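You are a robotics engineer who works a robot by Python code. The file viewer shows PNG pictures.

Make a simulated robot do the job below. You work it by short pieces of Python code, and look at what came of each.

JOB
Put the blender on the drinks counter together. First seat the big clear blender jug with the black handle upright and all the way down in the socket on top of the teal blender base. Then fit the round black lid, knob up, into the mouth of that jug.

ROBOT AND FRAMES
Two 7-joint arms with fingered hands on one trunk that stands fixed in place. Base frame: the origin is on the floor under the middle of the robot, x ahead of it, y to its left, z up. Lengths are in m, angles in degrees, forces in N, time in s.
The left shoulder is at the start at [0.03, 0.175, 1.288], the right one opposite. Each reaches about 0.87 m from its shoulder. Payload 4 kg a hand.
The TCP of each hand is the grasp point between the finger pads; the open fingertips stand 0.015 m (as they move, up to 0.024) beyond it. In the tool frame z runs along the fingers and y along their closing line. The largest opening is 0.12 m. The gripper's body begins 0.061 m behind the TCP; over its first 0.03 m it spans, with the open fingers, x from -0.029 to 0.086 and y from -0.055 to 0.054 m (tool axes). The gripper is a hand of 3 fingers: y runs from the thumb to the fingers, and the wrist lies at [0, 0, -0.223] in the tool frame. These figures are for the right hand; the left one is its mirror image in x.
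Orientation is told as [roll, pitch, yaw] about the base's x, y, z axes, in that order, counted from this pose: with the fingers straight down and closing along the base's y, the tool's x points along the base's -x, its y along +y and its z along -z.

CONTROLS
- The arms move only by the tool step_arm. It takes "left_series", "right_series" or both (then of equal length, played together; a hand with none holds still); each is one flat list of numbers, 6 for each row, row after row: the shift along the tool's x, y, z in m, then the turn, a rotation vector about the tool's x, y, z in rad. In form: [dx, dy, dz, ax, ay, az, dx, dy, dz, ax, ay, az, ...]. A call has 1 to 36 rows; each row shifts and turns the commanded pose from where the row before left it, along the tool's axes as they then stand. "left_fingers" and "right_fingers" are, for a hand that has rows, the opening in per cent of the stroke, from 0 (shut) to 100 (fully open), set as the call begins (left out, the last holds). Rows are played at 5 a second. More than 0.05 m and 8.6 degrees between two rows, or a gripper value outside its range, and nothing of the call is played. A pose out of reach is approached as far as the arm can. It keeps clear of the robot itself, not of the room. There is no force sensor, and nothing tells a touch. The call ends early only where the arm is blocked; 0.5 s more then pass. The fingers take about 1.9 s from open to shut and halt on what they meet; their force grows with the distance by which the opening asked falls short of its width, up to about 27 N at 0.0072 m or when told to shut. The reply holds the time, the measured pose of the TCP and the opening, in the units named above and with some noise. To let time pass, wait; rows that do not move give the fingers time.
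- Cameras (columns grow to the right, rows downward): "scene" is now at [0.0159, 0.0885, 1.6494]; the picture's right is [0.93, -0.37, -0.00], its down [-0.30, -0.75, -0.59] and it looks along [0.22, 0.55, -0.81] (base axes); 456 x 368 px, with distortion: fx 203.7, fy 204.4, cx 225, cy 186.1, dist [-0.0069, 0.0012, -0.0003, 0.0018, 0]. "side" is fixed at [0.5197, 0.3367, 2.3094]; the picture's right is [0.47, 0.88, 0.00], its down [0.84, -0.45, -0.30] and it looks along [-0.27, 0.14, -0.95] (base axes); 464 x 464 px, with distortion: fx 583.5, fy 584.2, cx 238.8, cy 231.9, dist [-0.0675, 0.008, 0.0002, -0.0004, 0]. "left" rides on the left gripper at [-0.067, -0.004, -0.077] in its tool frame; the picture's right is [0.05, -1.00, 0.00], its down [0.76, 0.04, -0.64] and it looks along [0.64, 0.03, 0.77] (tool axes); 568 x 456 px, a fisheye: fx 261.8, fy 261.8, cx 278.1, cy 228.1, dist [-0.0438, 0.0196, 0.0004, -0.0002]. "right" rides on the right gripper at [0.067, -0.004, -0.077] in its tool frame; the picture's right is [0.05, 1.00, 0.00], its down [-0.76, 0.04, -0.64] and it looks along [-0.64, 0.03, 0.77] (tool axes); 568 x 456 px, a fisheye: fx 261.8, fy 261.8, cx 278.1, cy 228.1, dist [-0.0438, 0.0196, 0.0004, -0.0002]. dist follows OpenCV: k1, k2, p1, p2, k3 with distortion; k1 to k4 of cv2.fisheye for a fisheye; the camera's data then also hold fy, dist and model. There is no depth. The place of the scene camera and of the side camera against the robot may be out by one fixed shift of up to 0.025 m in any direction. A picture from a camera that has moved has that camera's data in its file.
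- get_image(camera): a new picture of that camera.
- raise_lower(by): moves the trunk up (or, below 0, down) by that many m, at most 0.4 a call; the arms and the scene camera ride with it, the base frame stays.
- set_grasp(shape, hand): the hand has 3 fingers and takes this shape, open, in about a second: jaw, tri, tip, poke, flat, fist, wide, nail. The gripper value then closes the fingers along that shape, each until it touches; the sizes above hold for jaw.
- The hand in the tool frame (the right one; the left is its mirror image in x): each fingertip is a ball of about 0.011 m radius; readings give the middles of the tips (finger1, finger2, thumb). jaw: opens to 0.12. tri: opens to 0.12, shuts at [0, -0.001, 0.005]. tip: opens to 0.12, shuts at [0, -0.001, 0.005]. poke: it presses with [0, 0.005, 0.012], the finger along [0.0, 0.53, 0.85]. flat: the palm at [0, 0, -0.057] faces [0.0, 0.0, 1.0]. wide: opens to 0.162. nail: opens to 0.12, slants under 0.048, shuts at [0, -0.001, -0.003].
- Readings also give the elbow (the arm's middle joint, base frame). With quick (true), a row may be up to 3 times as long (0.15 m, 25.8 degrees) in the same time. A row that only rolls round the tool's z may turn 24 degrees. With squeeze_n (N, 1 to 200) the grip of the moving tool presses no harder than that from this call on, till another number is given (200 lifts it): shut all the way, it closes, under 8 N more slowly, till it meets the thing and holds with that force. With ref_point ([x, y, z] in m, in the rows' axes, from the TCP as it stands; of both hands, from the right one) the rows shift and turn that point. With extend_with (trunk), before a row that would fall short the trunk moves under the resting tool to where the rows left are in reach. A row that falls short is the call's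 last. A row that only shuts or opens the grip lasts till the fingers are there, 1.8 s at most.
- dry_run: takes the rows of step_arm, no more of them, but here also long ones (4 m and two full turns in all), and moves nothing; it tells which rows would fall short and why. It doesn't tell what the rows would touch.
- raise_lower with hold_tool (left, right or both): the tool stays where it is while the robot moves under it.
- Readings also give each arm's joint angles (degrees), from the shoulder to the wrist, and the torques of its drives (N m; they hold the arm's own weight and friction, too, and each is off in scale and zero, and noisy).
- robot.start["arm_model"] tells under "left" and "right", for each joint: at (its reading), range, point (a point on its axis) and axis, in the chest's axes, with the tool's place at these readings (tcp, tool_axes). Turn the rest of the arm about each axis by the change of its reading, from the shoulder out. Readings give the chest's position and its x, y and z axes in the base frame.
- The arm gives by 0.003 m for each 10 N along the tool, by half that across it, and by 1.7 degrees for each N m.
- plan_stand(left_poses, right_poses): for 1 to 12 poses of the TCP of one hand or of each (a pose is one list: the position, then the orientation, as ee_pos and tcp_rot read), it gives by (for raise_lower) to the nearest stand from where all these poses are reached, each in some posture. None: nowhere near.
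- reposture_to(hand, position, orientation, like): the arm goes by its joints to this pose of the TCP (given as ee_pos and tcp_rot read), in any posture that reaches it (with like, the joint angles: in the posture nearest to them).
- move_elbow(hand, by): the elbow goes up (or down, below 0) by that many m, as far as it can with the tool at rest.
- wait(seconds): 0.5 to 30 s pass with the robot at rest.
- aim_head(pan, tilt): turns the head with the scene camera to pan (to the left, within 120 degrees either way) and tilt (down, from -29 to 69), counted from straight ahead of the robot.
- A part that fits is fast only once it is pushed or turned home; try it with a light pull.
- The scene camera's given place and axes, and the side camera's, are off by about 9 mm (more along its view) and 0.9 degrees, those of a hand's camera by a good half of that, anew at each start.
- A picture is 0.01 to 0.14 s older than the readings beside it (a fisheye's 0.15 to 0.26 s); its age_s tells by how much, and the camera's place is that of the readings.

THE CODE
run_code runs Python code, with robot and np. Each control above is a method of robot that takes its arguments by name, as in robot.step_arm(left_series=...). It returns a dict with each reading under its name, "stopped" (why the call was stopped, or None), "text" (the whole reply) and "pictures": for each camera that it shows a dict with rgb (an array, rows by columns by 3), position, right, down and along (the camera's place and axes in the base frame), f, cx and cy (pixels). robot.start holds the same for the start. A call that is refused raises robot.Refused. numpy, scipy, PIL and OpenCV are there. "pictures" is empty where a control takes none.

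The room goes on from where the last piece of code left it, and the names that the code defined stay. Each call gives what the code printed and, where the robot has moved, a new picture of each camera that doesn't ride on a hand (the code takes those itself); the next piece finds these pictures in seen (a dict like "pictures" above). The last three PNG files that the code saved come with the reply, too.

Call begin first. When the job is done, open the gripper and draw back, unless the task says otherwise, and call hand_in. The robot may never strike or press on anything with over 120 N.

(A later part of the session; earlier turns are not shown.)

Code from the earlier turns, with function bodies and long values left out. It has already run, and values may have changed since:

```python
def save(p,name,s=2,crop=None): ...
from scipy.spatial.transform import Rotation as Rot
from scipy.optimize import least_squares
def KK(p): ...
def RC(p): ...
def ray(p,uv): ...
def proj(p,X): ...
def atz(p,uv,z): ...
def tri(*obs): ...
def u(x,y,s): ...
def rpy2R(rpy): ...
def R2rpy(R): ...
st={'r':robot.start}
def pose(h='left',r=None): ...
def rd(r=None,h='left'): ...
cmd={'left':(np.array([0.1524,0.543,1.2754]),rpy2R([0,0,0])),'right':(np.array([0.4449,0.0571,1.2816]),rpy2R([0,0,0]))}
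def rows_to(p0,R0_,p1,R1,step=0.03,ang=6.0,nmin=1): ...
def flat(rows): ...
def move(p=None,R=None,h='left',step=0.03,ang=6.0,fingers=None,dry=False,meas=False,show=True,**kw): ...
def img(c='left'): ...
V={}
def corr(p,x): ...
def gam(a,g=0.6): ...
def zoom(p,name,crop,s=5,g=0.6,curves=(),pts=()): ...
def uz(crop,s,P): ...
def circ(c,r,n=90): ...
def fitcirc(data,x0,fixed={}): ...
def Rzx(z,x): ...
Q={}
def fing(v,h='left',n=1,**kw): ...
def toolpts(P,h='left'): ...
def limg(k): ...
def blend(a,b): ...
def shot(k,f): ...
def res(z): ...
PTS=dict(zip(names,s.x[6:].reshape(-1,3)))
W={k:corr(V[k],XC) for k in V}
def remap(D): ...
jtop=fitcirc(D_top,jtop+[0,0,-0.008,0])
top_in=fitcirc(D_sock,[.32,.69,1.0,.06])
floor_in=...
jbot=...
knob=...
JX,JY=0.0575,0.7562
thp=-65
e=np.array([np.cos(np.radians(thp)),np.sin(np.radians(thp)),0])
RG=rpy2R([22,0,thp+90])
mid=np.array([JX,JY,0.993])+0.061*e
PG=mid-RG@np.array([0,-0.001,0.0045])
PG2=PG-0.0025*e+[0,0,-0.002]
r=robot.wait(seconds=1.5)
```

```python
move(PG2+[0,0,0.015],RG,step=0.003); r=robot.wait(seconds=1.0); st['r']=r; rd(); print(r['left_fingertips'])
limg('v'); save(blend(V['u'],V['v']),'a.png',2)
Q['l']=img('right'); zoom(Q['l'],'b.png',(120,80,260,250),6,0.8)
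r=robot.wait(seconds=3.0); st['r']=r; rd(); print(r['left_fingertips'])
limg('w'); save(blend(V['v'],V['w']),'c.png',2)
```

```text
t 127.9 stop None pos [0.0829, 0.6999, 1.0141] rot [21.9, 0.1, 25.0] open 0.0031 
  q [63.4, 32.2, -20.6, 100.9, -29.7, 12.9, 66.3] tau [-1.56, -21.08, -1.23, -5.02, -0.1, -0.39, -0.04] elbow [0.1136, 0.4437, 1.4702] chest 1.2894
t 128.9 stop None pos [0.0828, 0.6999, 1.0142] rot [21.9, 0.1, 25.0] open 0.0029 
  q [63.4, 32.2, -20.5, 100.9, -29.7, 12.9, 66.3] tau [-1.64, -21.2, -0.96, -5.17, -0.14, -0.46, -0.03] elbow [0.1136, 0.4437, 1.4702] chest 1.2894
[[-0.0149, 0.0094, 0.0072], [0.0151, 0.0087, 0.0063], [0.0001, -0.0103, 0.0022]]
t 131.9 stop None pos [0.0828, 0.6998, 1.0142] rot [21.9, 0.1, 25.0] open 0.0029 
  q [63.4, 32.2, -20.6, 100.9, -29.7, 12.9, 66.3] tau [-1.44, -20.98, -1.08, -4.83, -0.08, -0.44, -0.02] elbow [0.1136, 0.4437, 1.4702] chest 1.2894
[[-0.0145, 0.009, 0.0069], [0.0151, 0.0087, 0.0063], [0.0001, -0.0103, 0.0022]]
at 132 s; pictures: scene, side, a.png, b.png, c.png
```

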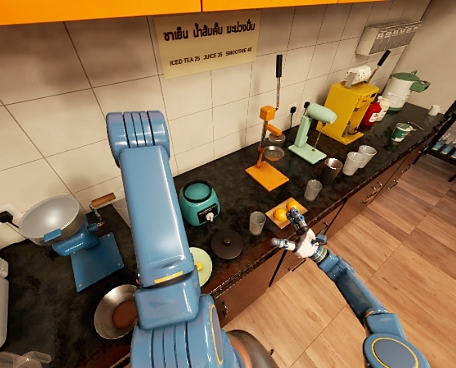

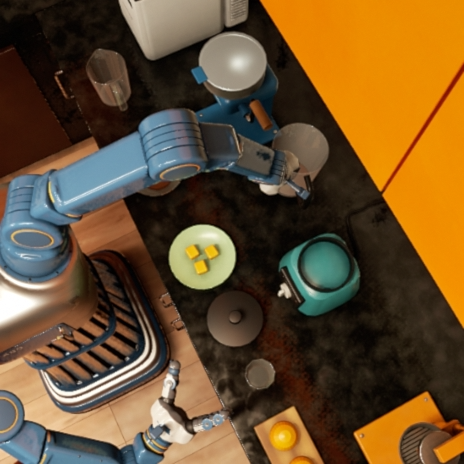

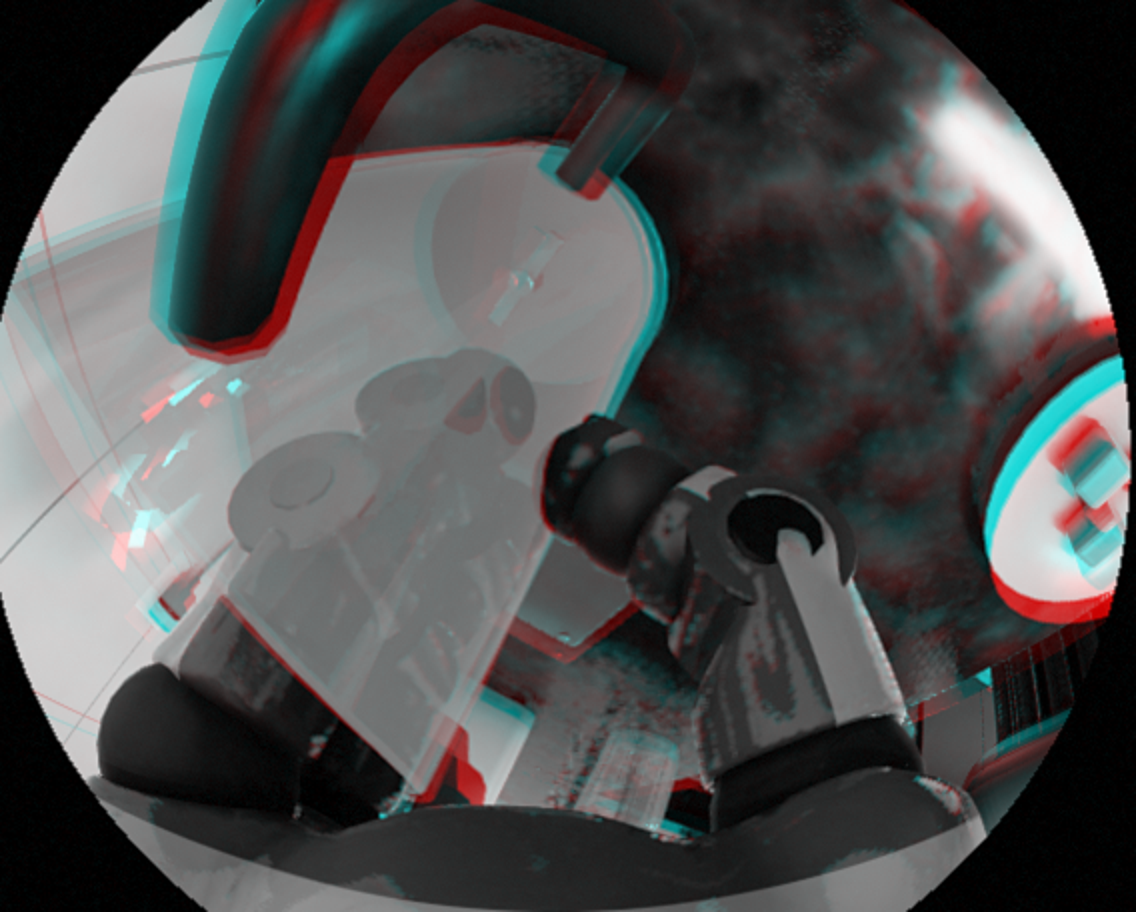

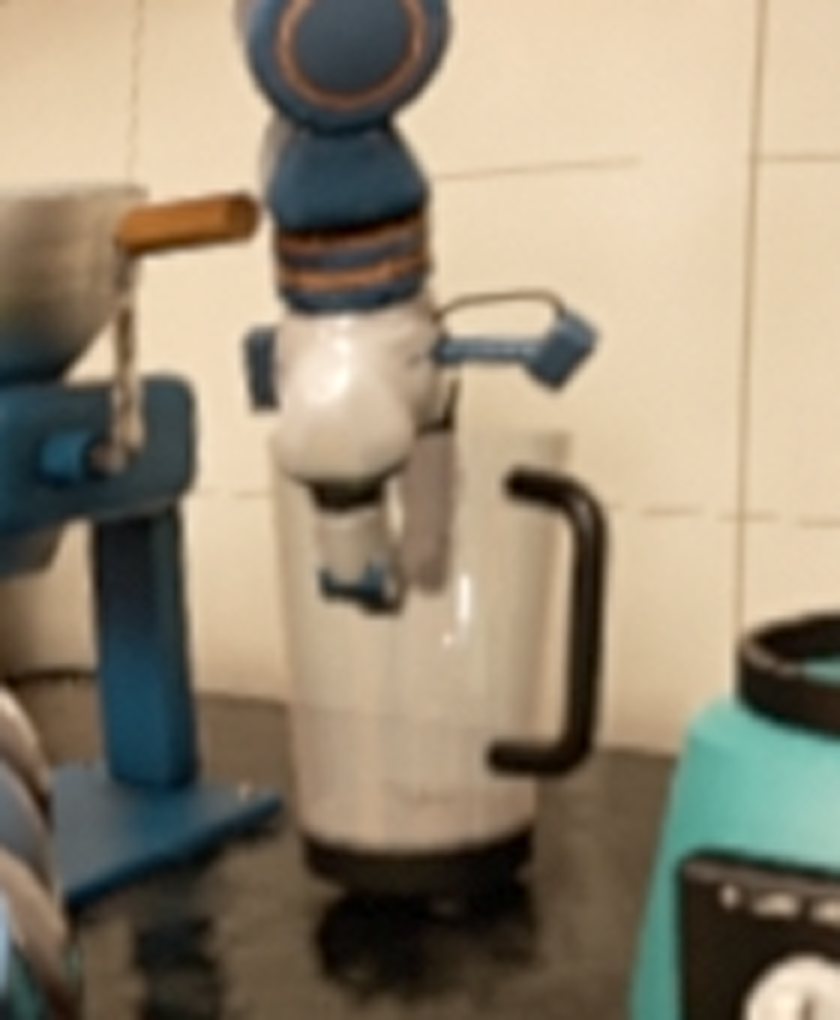

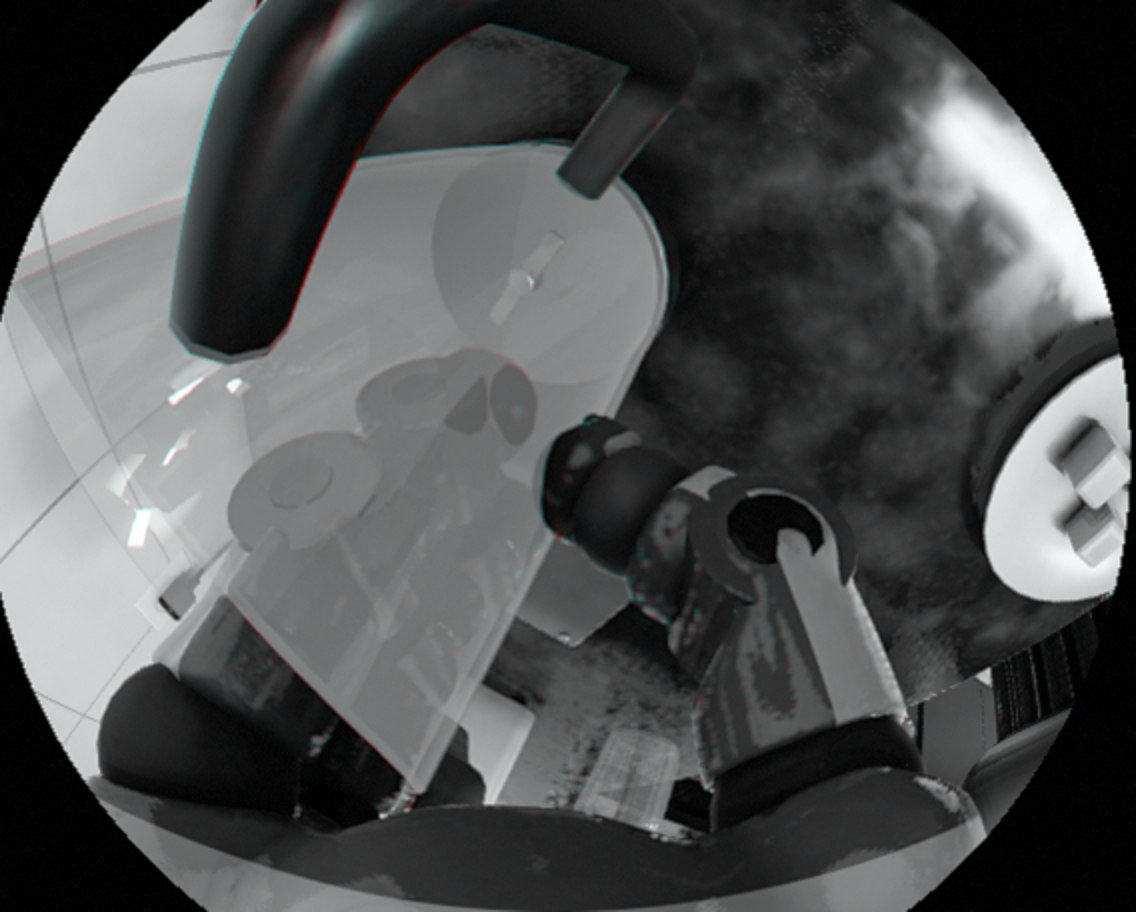

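```python
move(PG2+[0.036,0,0.025],RG,step=0.007)
move(PG2+[0.042,0,0.18],RG,step=0.012)
limg('x'); save(blend(V['w'],V['x']),'a.png',2)
Q['m']=img('right'); zoom(Q['m'],'b.png',(100,20,330,260),4.2,0.8)
```

```text
t 133.5 stop None pos [0.1191, 0.701, 1.022] rot [21.9, 0.1, 25.0] open 0.0029 
  q [59.5, 32.1, -20.0, 99.0, -32.8, 17.1, 72.2] tau [-1.57, -21.14, -0.78, -5.22, -0.18, -0.28, -0.07] elbow [0.1225, 0.4352, 1.4728] chest 1.2892
t 136.5 stop None pos [0.1252, 0.6997, 1.1781] rot [21.9, 0.1, 25.0] open 0.0029 
  q [57.4, 13.4, -16.9, 97.1, -27.3, 37.1, 61.2] tau [-1.78, -18.02, 0.54, -7.38, -0.42, -0.45, 0.04] elbow [0.0816, 0.3782, 1.5502] chest 1.2892
at 137 s; pictures: scene, side, a.png, b.png
```

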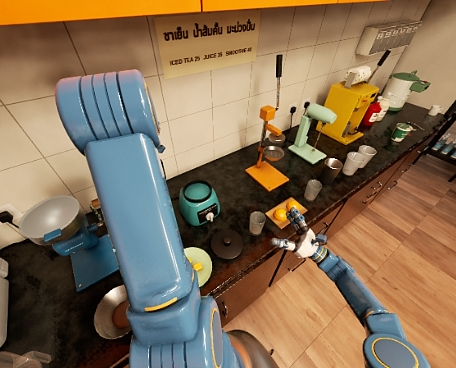

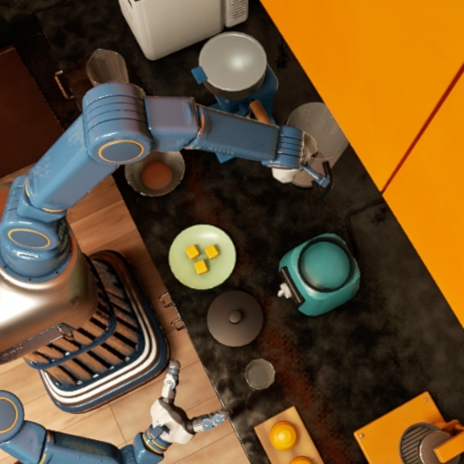

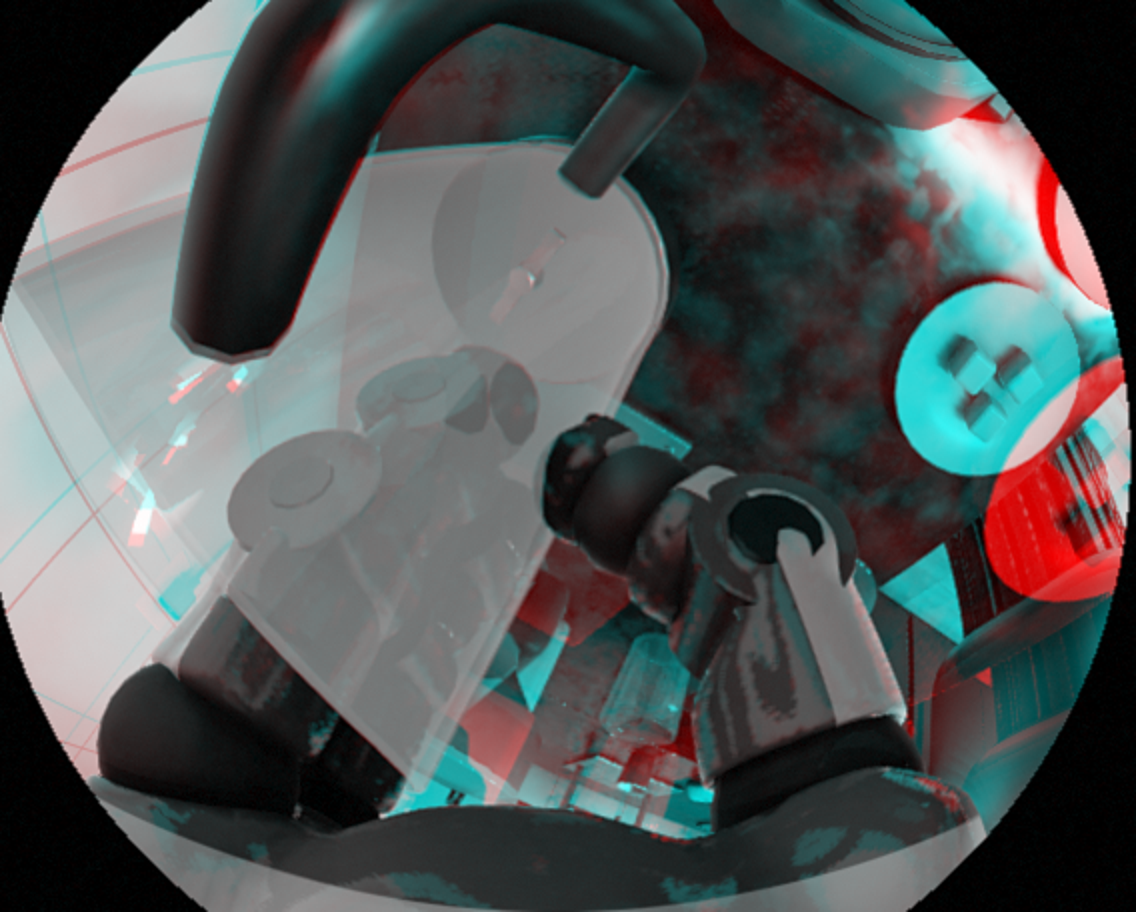

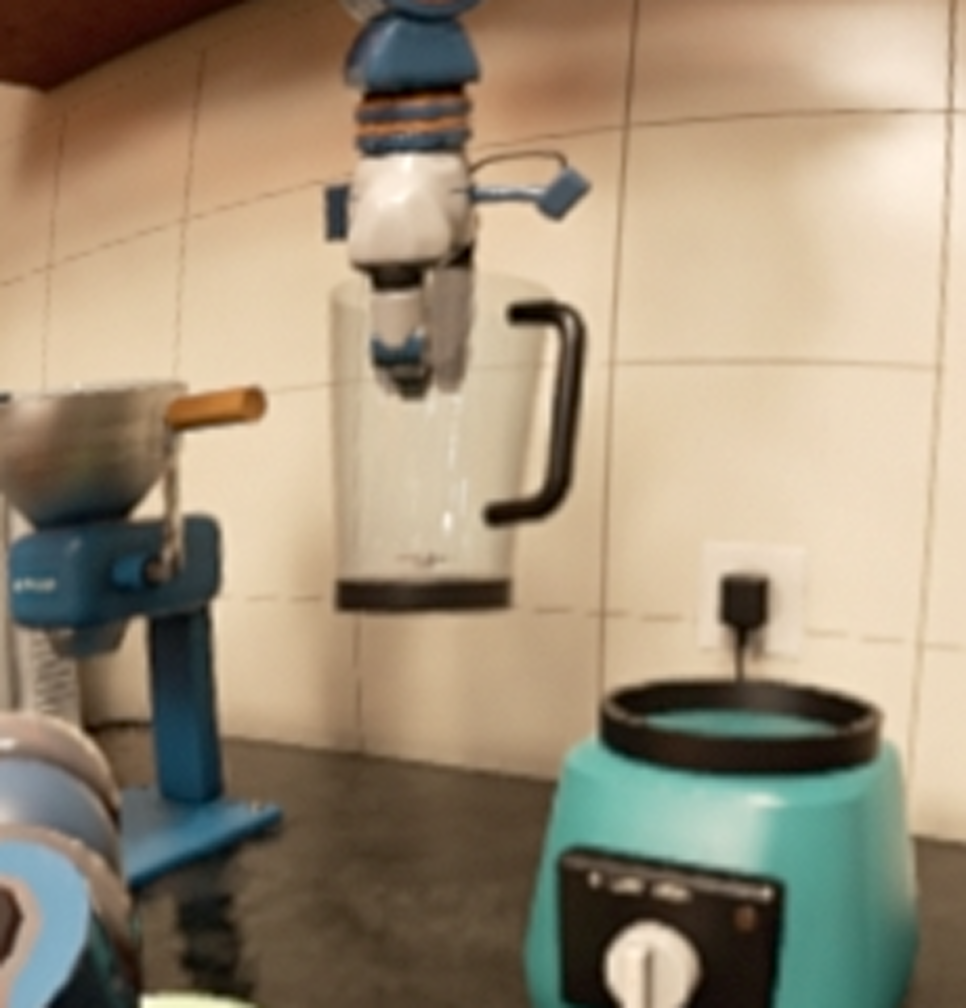

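```python
SX,SY=0.3210,0.6877
off=PG2-np.array([JX,JY,0])
Pa=np.array([SX,SY,0.18])+off+[0.004,0.006,0]
move(Pa,RG,step=0.014); robot.wait(seconds=0.8)
limg('y'); Q['n']=img('right')
zoom(W['y'],'a.png',(170,30,400,240),4.5,0.7,curves=[circ(top_in[:3],top_in[3]),circ(floor_in[:3],floor_in[3])])
zoom(W['t2'],'b.png',(170,30,400,240),4.5,0.7,curves=[circ([JX,JY,jbot[2]],jbot[3])])
zoom(Q['n'],'c.png',(215,50,345,230),6,0.8,curves=[circ(top_in[:3],top_in[3]),[PTS['p1'],PTS['p2'],PTS['p3'],PTS['p4']]])
```

```text
t 140.4 stop None pos [0.3501, 0.6384, 1.176] rot [21.9, 0.0, 25.1] open 0.0024 
  q [34.9, 27.3, -11.9, 80.7, -36.1, 55.5, 88.7] tau [-4.14, -21.27, 0.87, -6.78, -0.76, -0.12, -0.04] elbow [0.1747, 0.3737, 1.5125] chest 1.2892
at 141 s; pictures: scene, side, a.png, b.png, c.png
```

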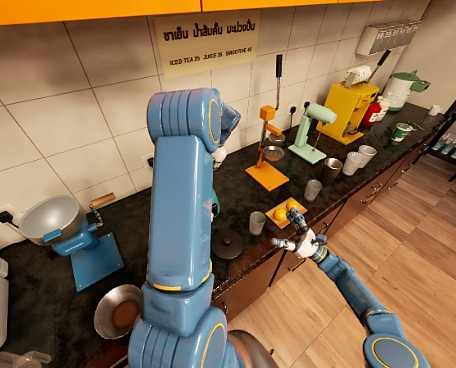

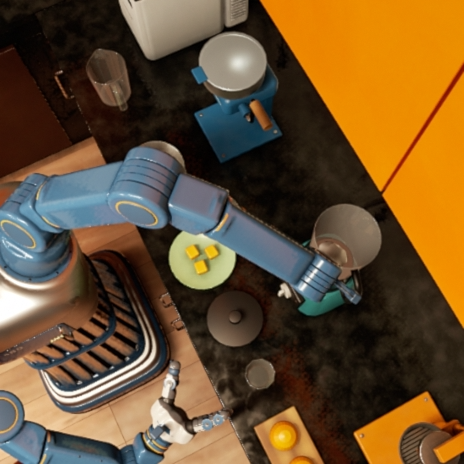

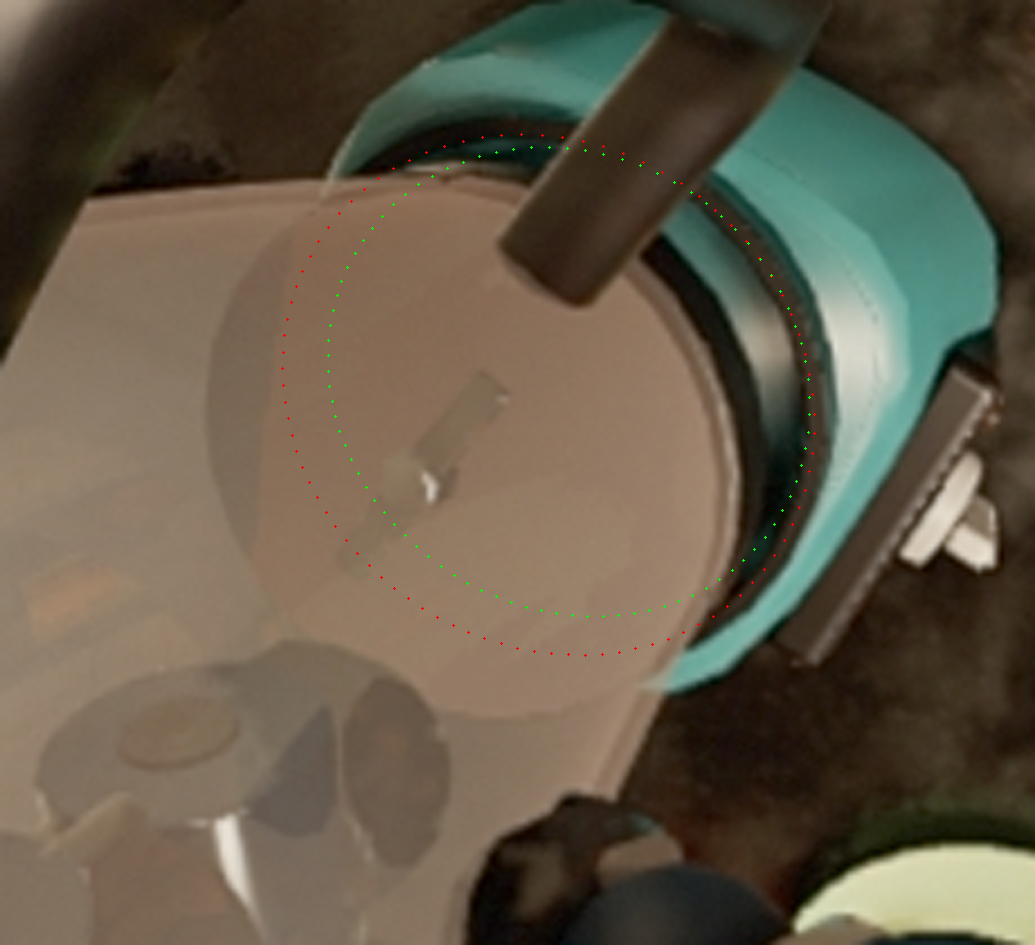

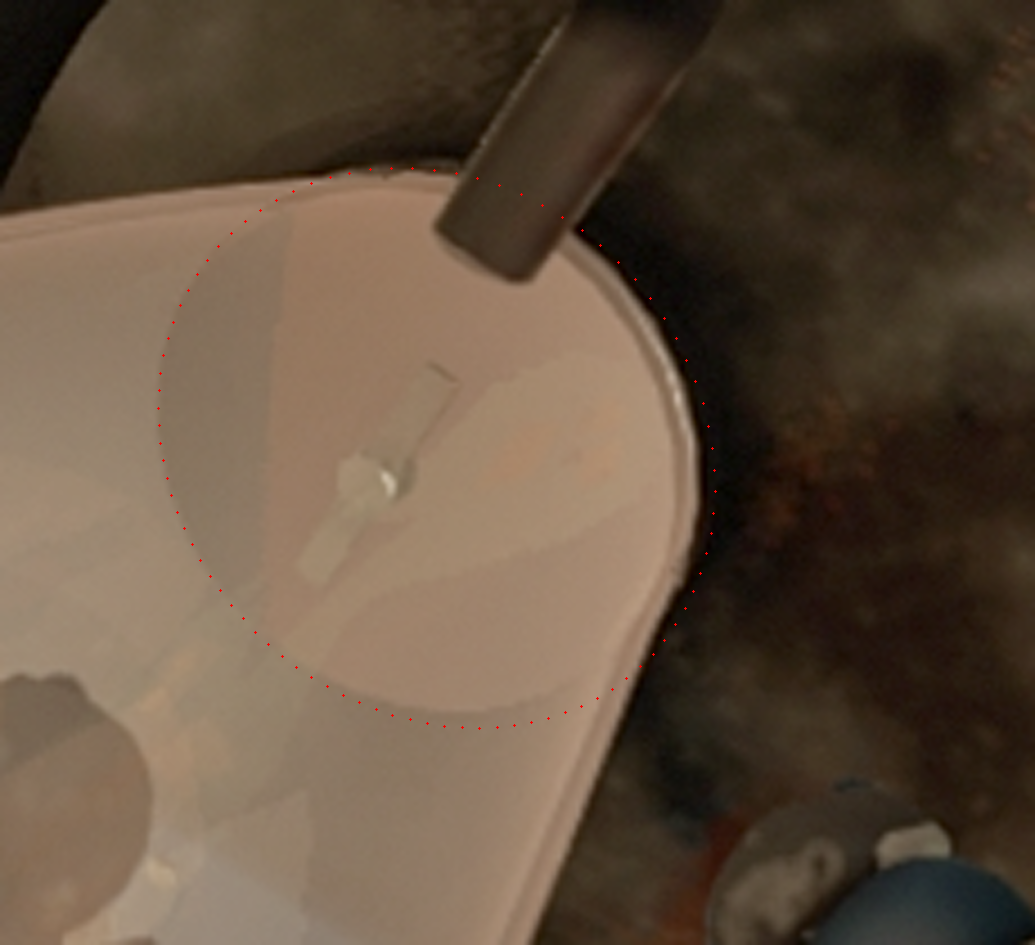

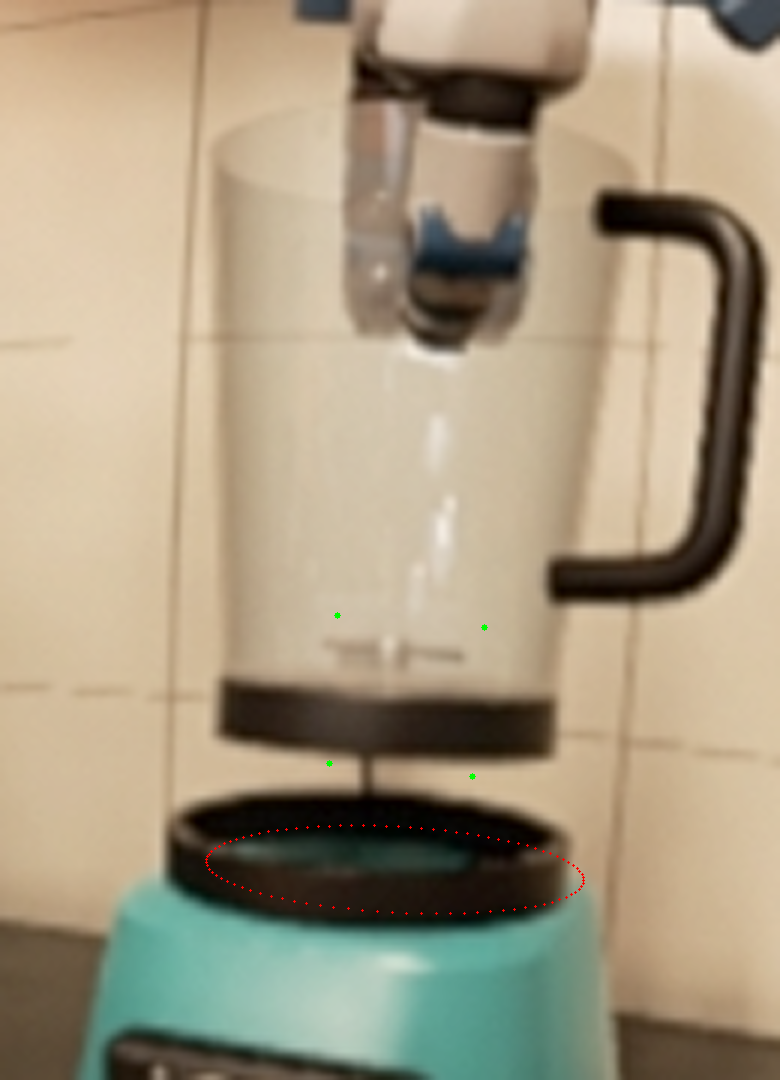

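```python
cz=(80,30)
KN=knob[:3]
ro=[('b',PTS['p3'],uz(cz,4.5,(843,535))),('b',PTS['p4'],uz(cz,4.5,(955,543))),('b',PTS['p1'],uz(cz,4.5,(947,658))),('b',PTS['p2'],uz(cz,4.5,(837,648))),
('b',PTS['crank'],uz(cz,4.5,(358,387))),('b',KN,u(426,596,2)),('b',np.array([JX+.0005,JY+.001,0.890]),uz(cz,4.5,(501,836))),
('a',KN,u(371,487,2)),('a',PTS['crank'],u(243,125,2)),('a',PTS['p3'],u(473,163,2)),('a',PTS['p4'],u(524,165,2)),('a',PTS['p1'],u(521,217,2)),('a',PTS['p2'],u(470,214,2)),('a',PTS['s1'],u(191,369,2))]
def rr_(x): return np.r_[np.concatenate([(proj(corr(Q[k],x),X)-np.array(uv))/0.6 for k,X,uv in ro]),x[:3]/0.006,x[3:]/0.012]
s2=least_squares(rr_,np.zeros(6),loss='soft_l1',x_scale=0.01); XR=s2.x; print(XR[:3],np.degrees(XR[3:])); print(np.round(rr_(XR)[:-6].reshape(-1,2)*.6,1).T)
print(Q['b']['position'],Q['n']['position'],Q['b']['along'],Q['n']['along'])
def rc(k):
    p=dict(Q[k]); return corr(p,XR)
# jug marks while it stood still
hub,er=tri((W['t2'],uz((170,30),4.5,(372,482))),(W['s'],u(572,216,2)),(W['n2'],u(546,233,2))); print('hub',hub,er)
hb,er=tri((W['t2'],uz((170,30),4.5,(483,250))),(W['s'],u(618,139,2)),(W['t'],u(552,166,2)),(rc('j'),uz((120,80),6,(508,783)))); print('hb',hb,er)
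ht,er=tri((W['t'],u(220,310,2)),(W['s'],u(511,157,2)),(W['n2'],u(758,224,2)),(rc('j'),uz((120,80),6,(518,520)))); print('ht',ht,er)
zoom(rc('j'),'a.png',(150,140,240,245),9,0.6,curves=[circ([JX,JY,jbot[2]],jbot[3],40),circ([JX,JY,0.857],jbot[3],40),circ([JX,JY,jtop[2]],.0675,40),[hub,hb,ht]])
zoom(rc('n'),'b.png',(215,50,345,230),6,0.6,curves=[circ(top_in[:3],top_in[3]),circ(top_in[:3],.0655)])
zoom(W['y'],'c.png',(0,0,568,456),2,0.8)
```

```text
[0.0045 0.0017 0.0093] [-0.4521  0.3934  0.3335]
[[ 0.2 -0.  -0.1  0.4  0.8 -0.4  0.3  0.4  0.5 -0.9 -0.9 -0.9  0.1 -0.1]
 [ 0.2  0.3 -0.2  0.1  0.7  0.5  0.5 -0.3 -0.   0.1  0.1 -1.3 -0.8 -4.5]]
[0.478  0.2116 1.118 ] [0.4779 0.2133 1.1187] [-0.295   0.8885 -0.3516] [-0.2953  0.8881 -0.3524]
hub [0.0588 0.7567 0.8902] [0.0007, 0.0004, 0.0011]
hb [0.1145 0.7448 0.9171] [0.0008, 0.0014, 0.0014, 0.0024]
ht [0.121  0.7442 1.0287] [0.0008, 0.0011, 0.0001, 0.0007]
at 141 s; pictures: a.png, b.png, c.png
```

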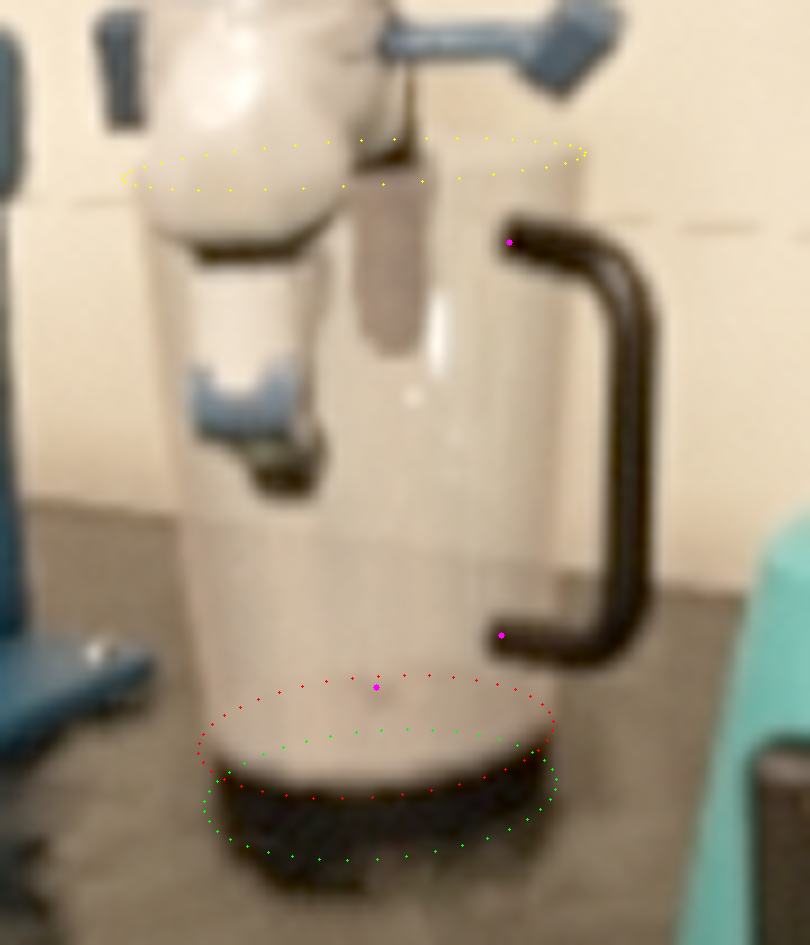

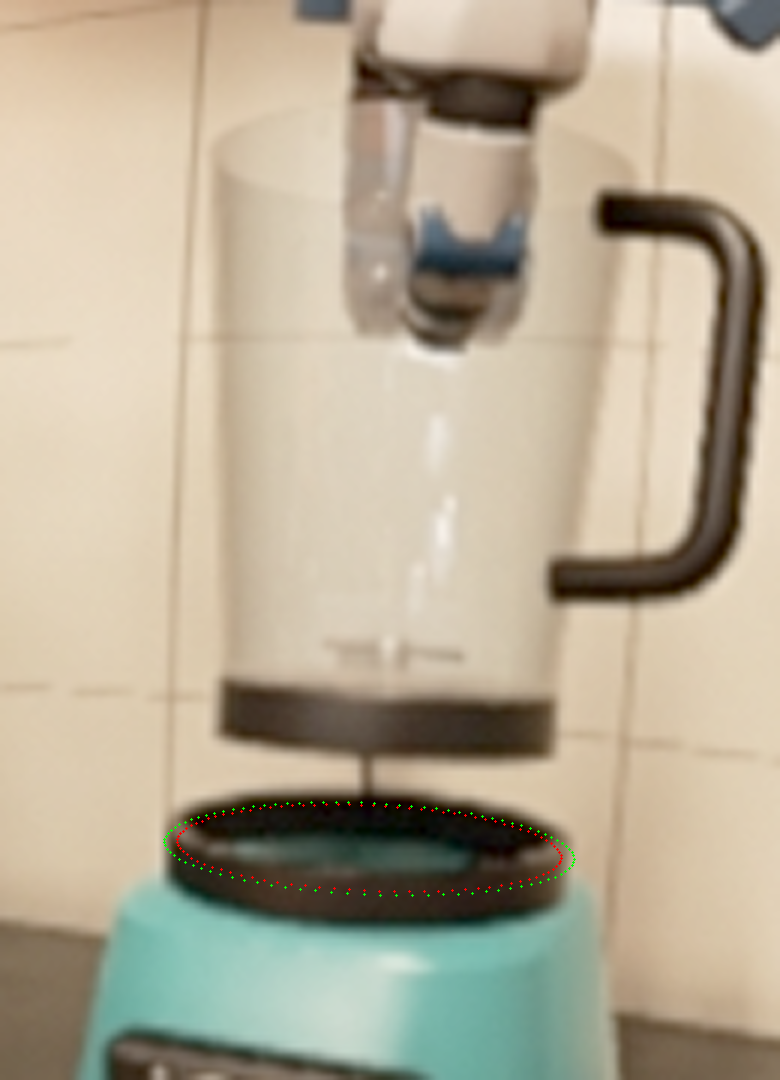

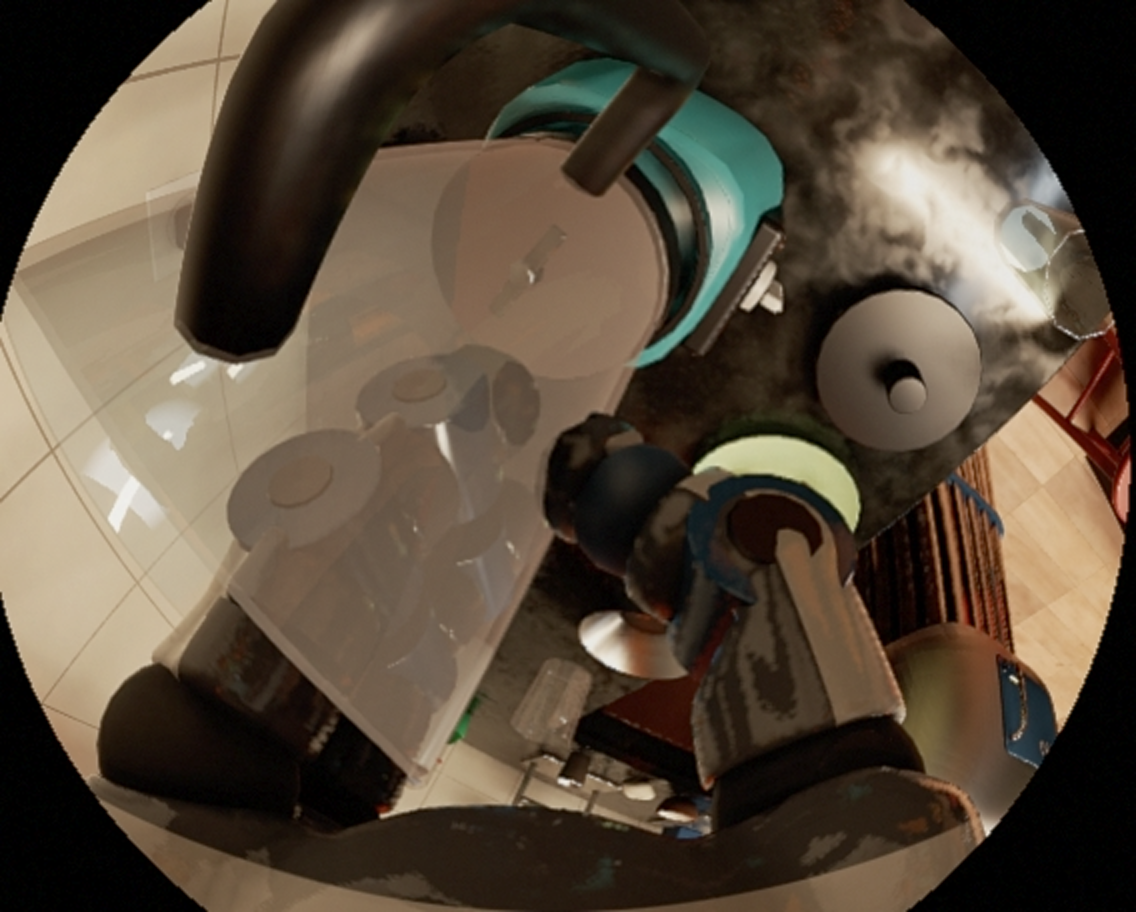

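```python
def onray(p,uv,X):
    d=ray(p,uv); return p['position']+d*((X-p['position'])@d)
Z1=lambda xy: uz((170,30),4.5,xy)
M={'hub':onray(W['t2'],Z1((372,482)),hub),'hb':onray(W['t2'],Z1((480.5,255)),hb),'ht':onray(W['t'],u(220,304,2),ht)}
ZC=0.857
O=np.array([JX,JY,ZC])   # foot centre when standing
MJ={k:v-O for k,v in M.items()}; pinJ=mid-O
def jugpose(p,marks,pr=None,rmarks=None,rb=(0,0)):
    P,R=pose(); pin=P+R@np.array([0,-0.001,0.0045])
    def f(x):
        Rj=Rot.from_rotvec(x[3:]).as_matrix(); o=[]
        for k,uv in marks.items(): o+=list((proj(p,x[:3]+Rj@MJ[k])-np.array(uv))/(1.5 if k=='ht' else 0.6))
        o+=list((x[:3]+Rj@pinJ-pin)/0.002)
        if pr is not None:
            for k,uv in rmarks.items(): o+=list((proj(pr,x[:3]+Rj@MJ[k])-np.array(uv)-rb)/1.5)
        return np.array(o)
    s_=least_squares(f,np.r_[pin-pinJ,0,0,0],x_scale=0.01); x=s_.x; Rj=Rot.from_rotvec(x[3:]).as_matrix()
    print('foot',x[:3],'rotvec deg',np.degrees(x[3:]),'axis',Rj[:,2],'res',np.round(f(x),1)); return x[:3],Rj
r=robot.wait(seconds=0.5); st['r']=r
lm={'hub':Z1((413,483)),'hb':Z1((542,274.5)),'ht':u(235,331,2)}
Z2=lambda xy: uz((215,50),6,xy)
F,Rj=jugpose(W['y'],lm)
F,Rj=jugpose(W['y'],lm,rc('n'),{'hub':Z2((392,652)),'hb':Z2((558,580)),'ht':Z2((605,212))},rb=np.array([0,2.]))
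def jugcurves(F,Rj): return [F+circ([0,0,h_],r_,60)@Rj.T for h_,r_ in ((0,.055),(jbot[2]-ZC,.055),(jtop[2]-ZC,.0675))]
zoom(W['y'],'a.png',(0,0,568,456),2,0.8,curves=jugcurves(F,Rj))
zoom(rc('n'),'b.png',(215,50,345,230),6,0.6,curves=jugcurves(F,Rj))
```

```text
foot [0.3259 0.6851 1.0338] rotvec deg [-3.0971 -0.8753 -3.6879] axis [-0.0135  0.0545  0.9984] res [ 0.1 -0.1 -0.2 -0.1 -0.  -0.3 -1.8 -1.7  0.7]
foot [0.3256 0.685  1.0325] rotvec deg [-3.4674 -1.1311 -3.698 ] axis [-0.0178  0.0611  0.998 ] res [ 0.8 -0.5 -0.7  0.3  0.4 -0.7 -2.2 -1.3  0.3  0.4 -1.5  0.1 -2.3 -0.5 -1.2]
at 142 s; pictures: scene, side, a.png, b.png
```

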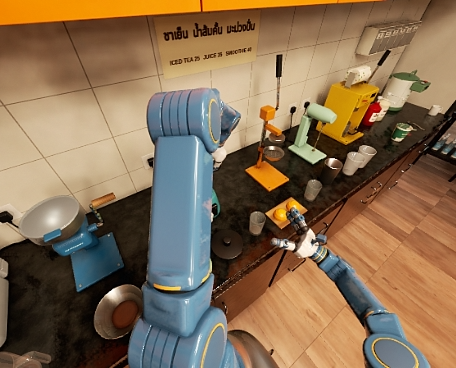

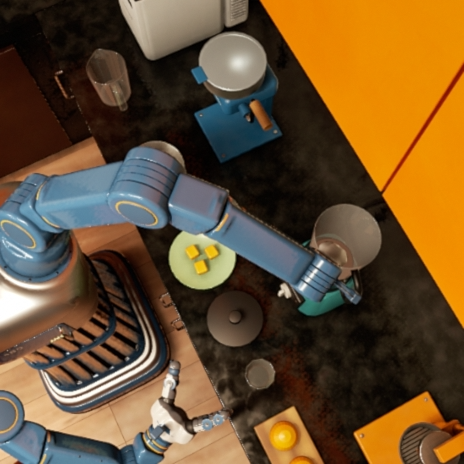

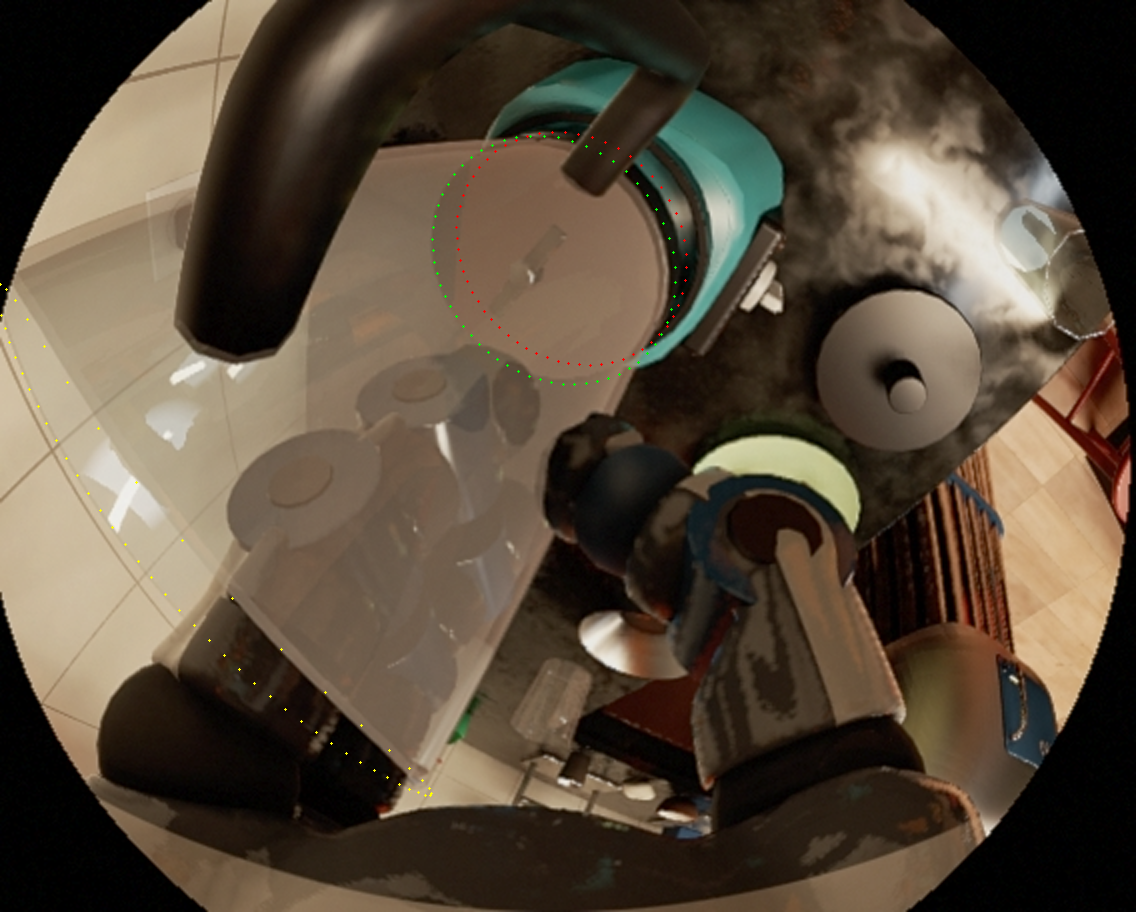

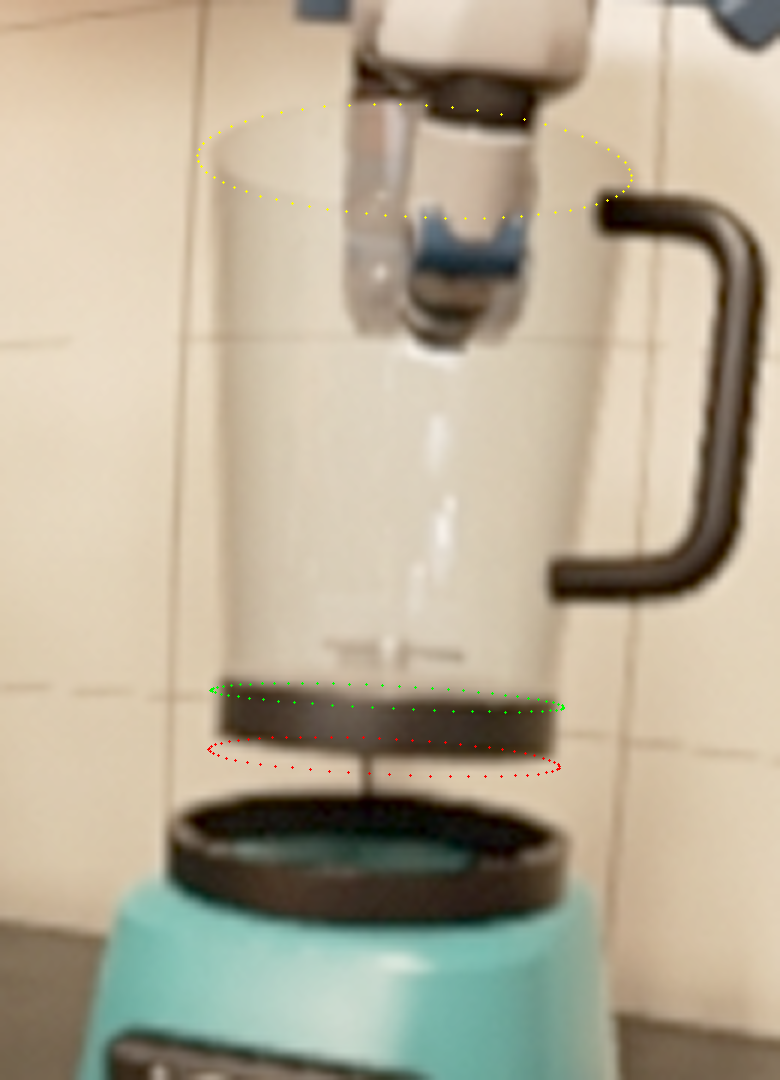

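```python
F=np.array([0.3258,0.6851,1.0335]); ax=np.array([-0.015,0.056,0.998]); ax/=np.linalg.norm(ax)
c_=np.cross(ax,[0,0,1]); Rl=Rot.from_rotvec(c_/np.linalg.norm(c_)*np.arcsin(np.linalg.norm(c_))).as_matrix()
Pm,Rm=pose(); Pc,Rc=cmd['left']
tgt=np.array([SX,SY,1.012])
Pn=tgt+Rl@(Pm-F); Rn=Rl@Rm
err=Pc-Pm; print('cmd-meas',err)
move(Pn+err,Rl@Rc,step=0.005,ang=1.0); r=robot.wait(seconds=0.8); st['r']=r; rd(); print('wanted',Pn)
limg('z'); Q['o']=img('right')
zoom(W['z'],'a.png',(170,30,400,240),4.5,0.7,curves=[circ(top_in[:3],top_in[3]),circ(tgt,.053)])
zoom(rc('o'),'b.png',(215,50,345,230),6,0.6)
save(blend(V['y'],V['z']),'c.png',2)
```

```text
cmd-meas [-0.0001  0.0015 -0.0006]
t 143.3 stop None pos [0.3477, 0.6339, 1.1518] rot [25.5, -0.6, 24.9] open 0.0024 
  q [32.0, 28.3, -15.0, 86.1, -41.7, 50.0, 96.2] tau [-4.74, -21.04, 0.79, -6.86, -0.83, 0.06, -0.06] elbow [0.1871, 0.3717, 1.5107] chest 1.2892
t 144.1 stop None pos [0.3477, 0.6342, 1.1521] rot [25.5, -0.6, 25.1] open 0.0024 
  q [32.1, 28.2, -14.9, 86.0, -41.7, 50.1, 96.1] tau [-4.27, -20.42, 0.56, -6.83, -0.83, 0.08, -0.03] elbow [0.1871, 0.3717, 1.5107] chest 1.2892
wanted [0.3474 0.6332 1.1514]
at 144 s; pictures: scene, side, a.png, b.png, c.png
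```

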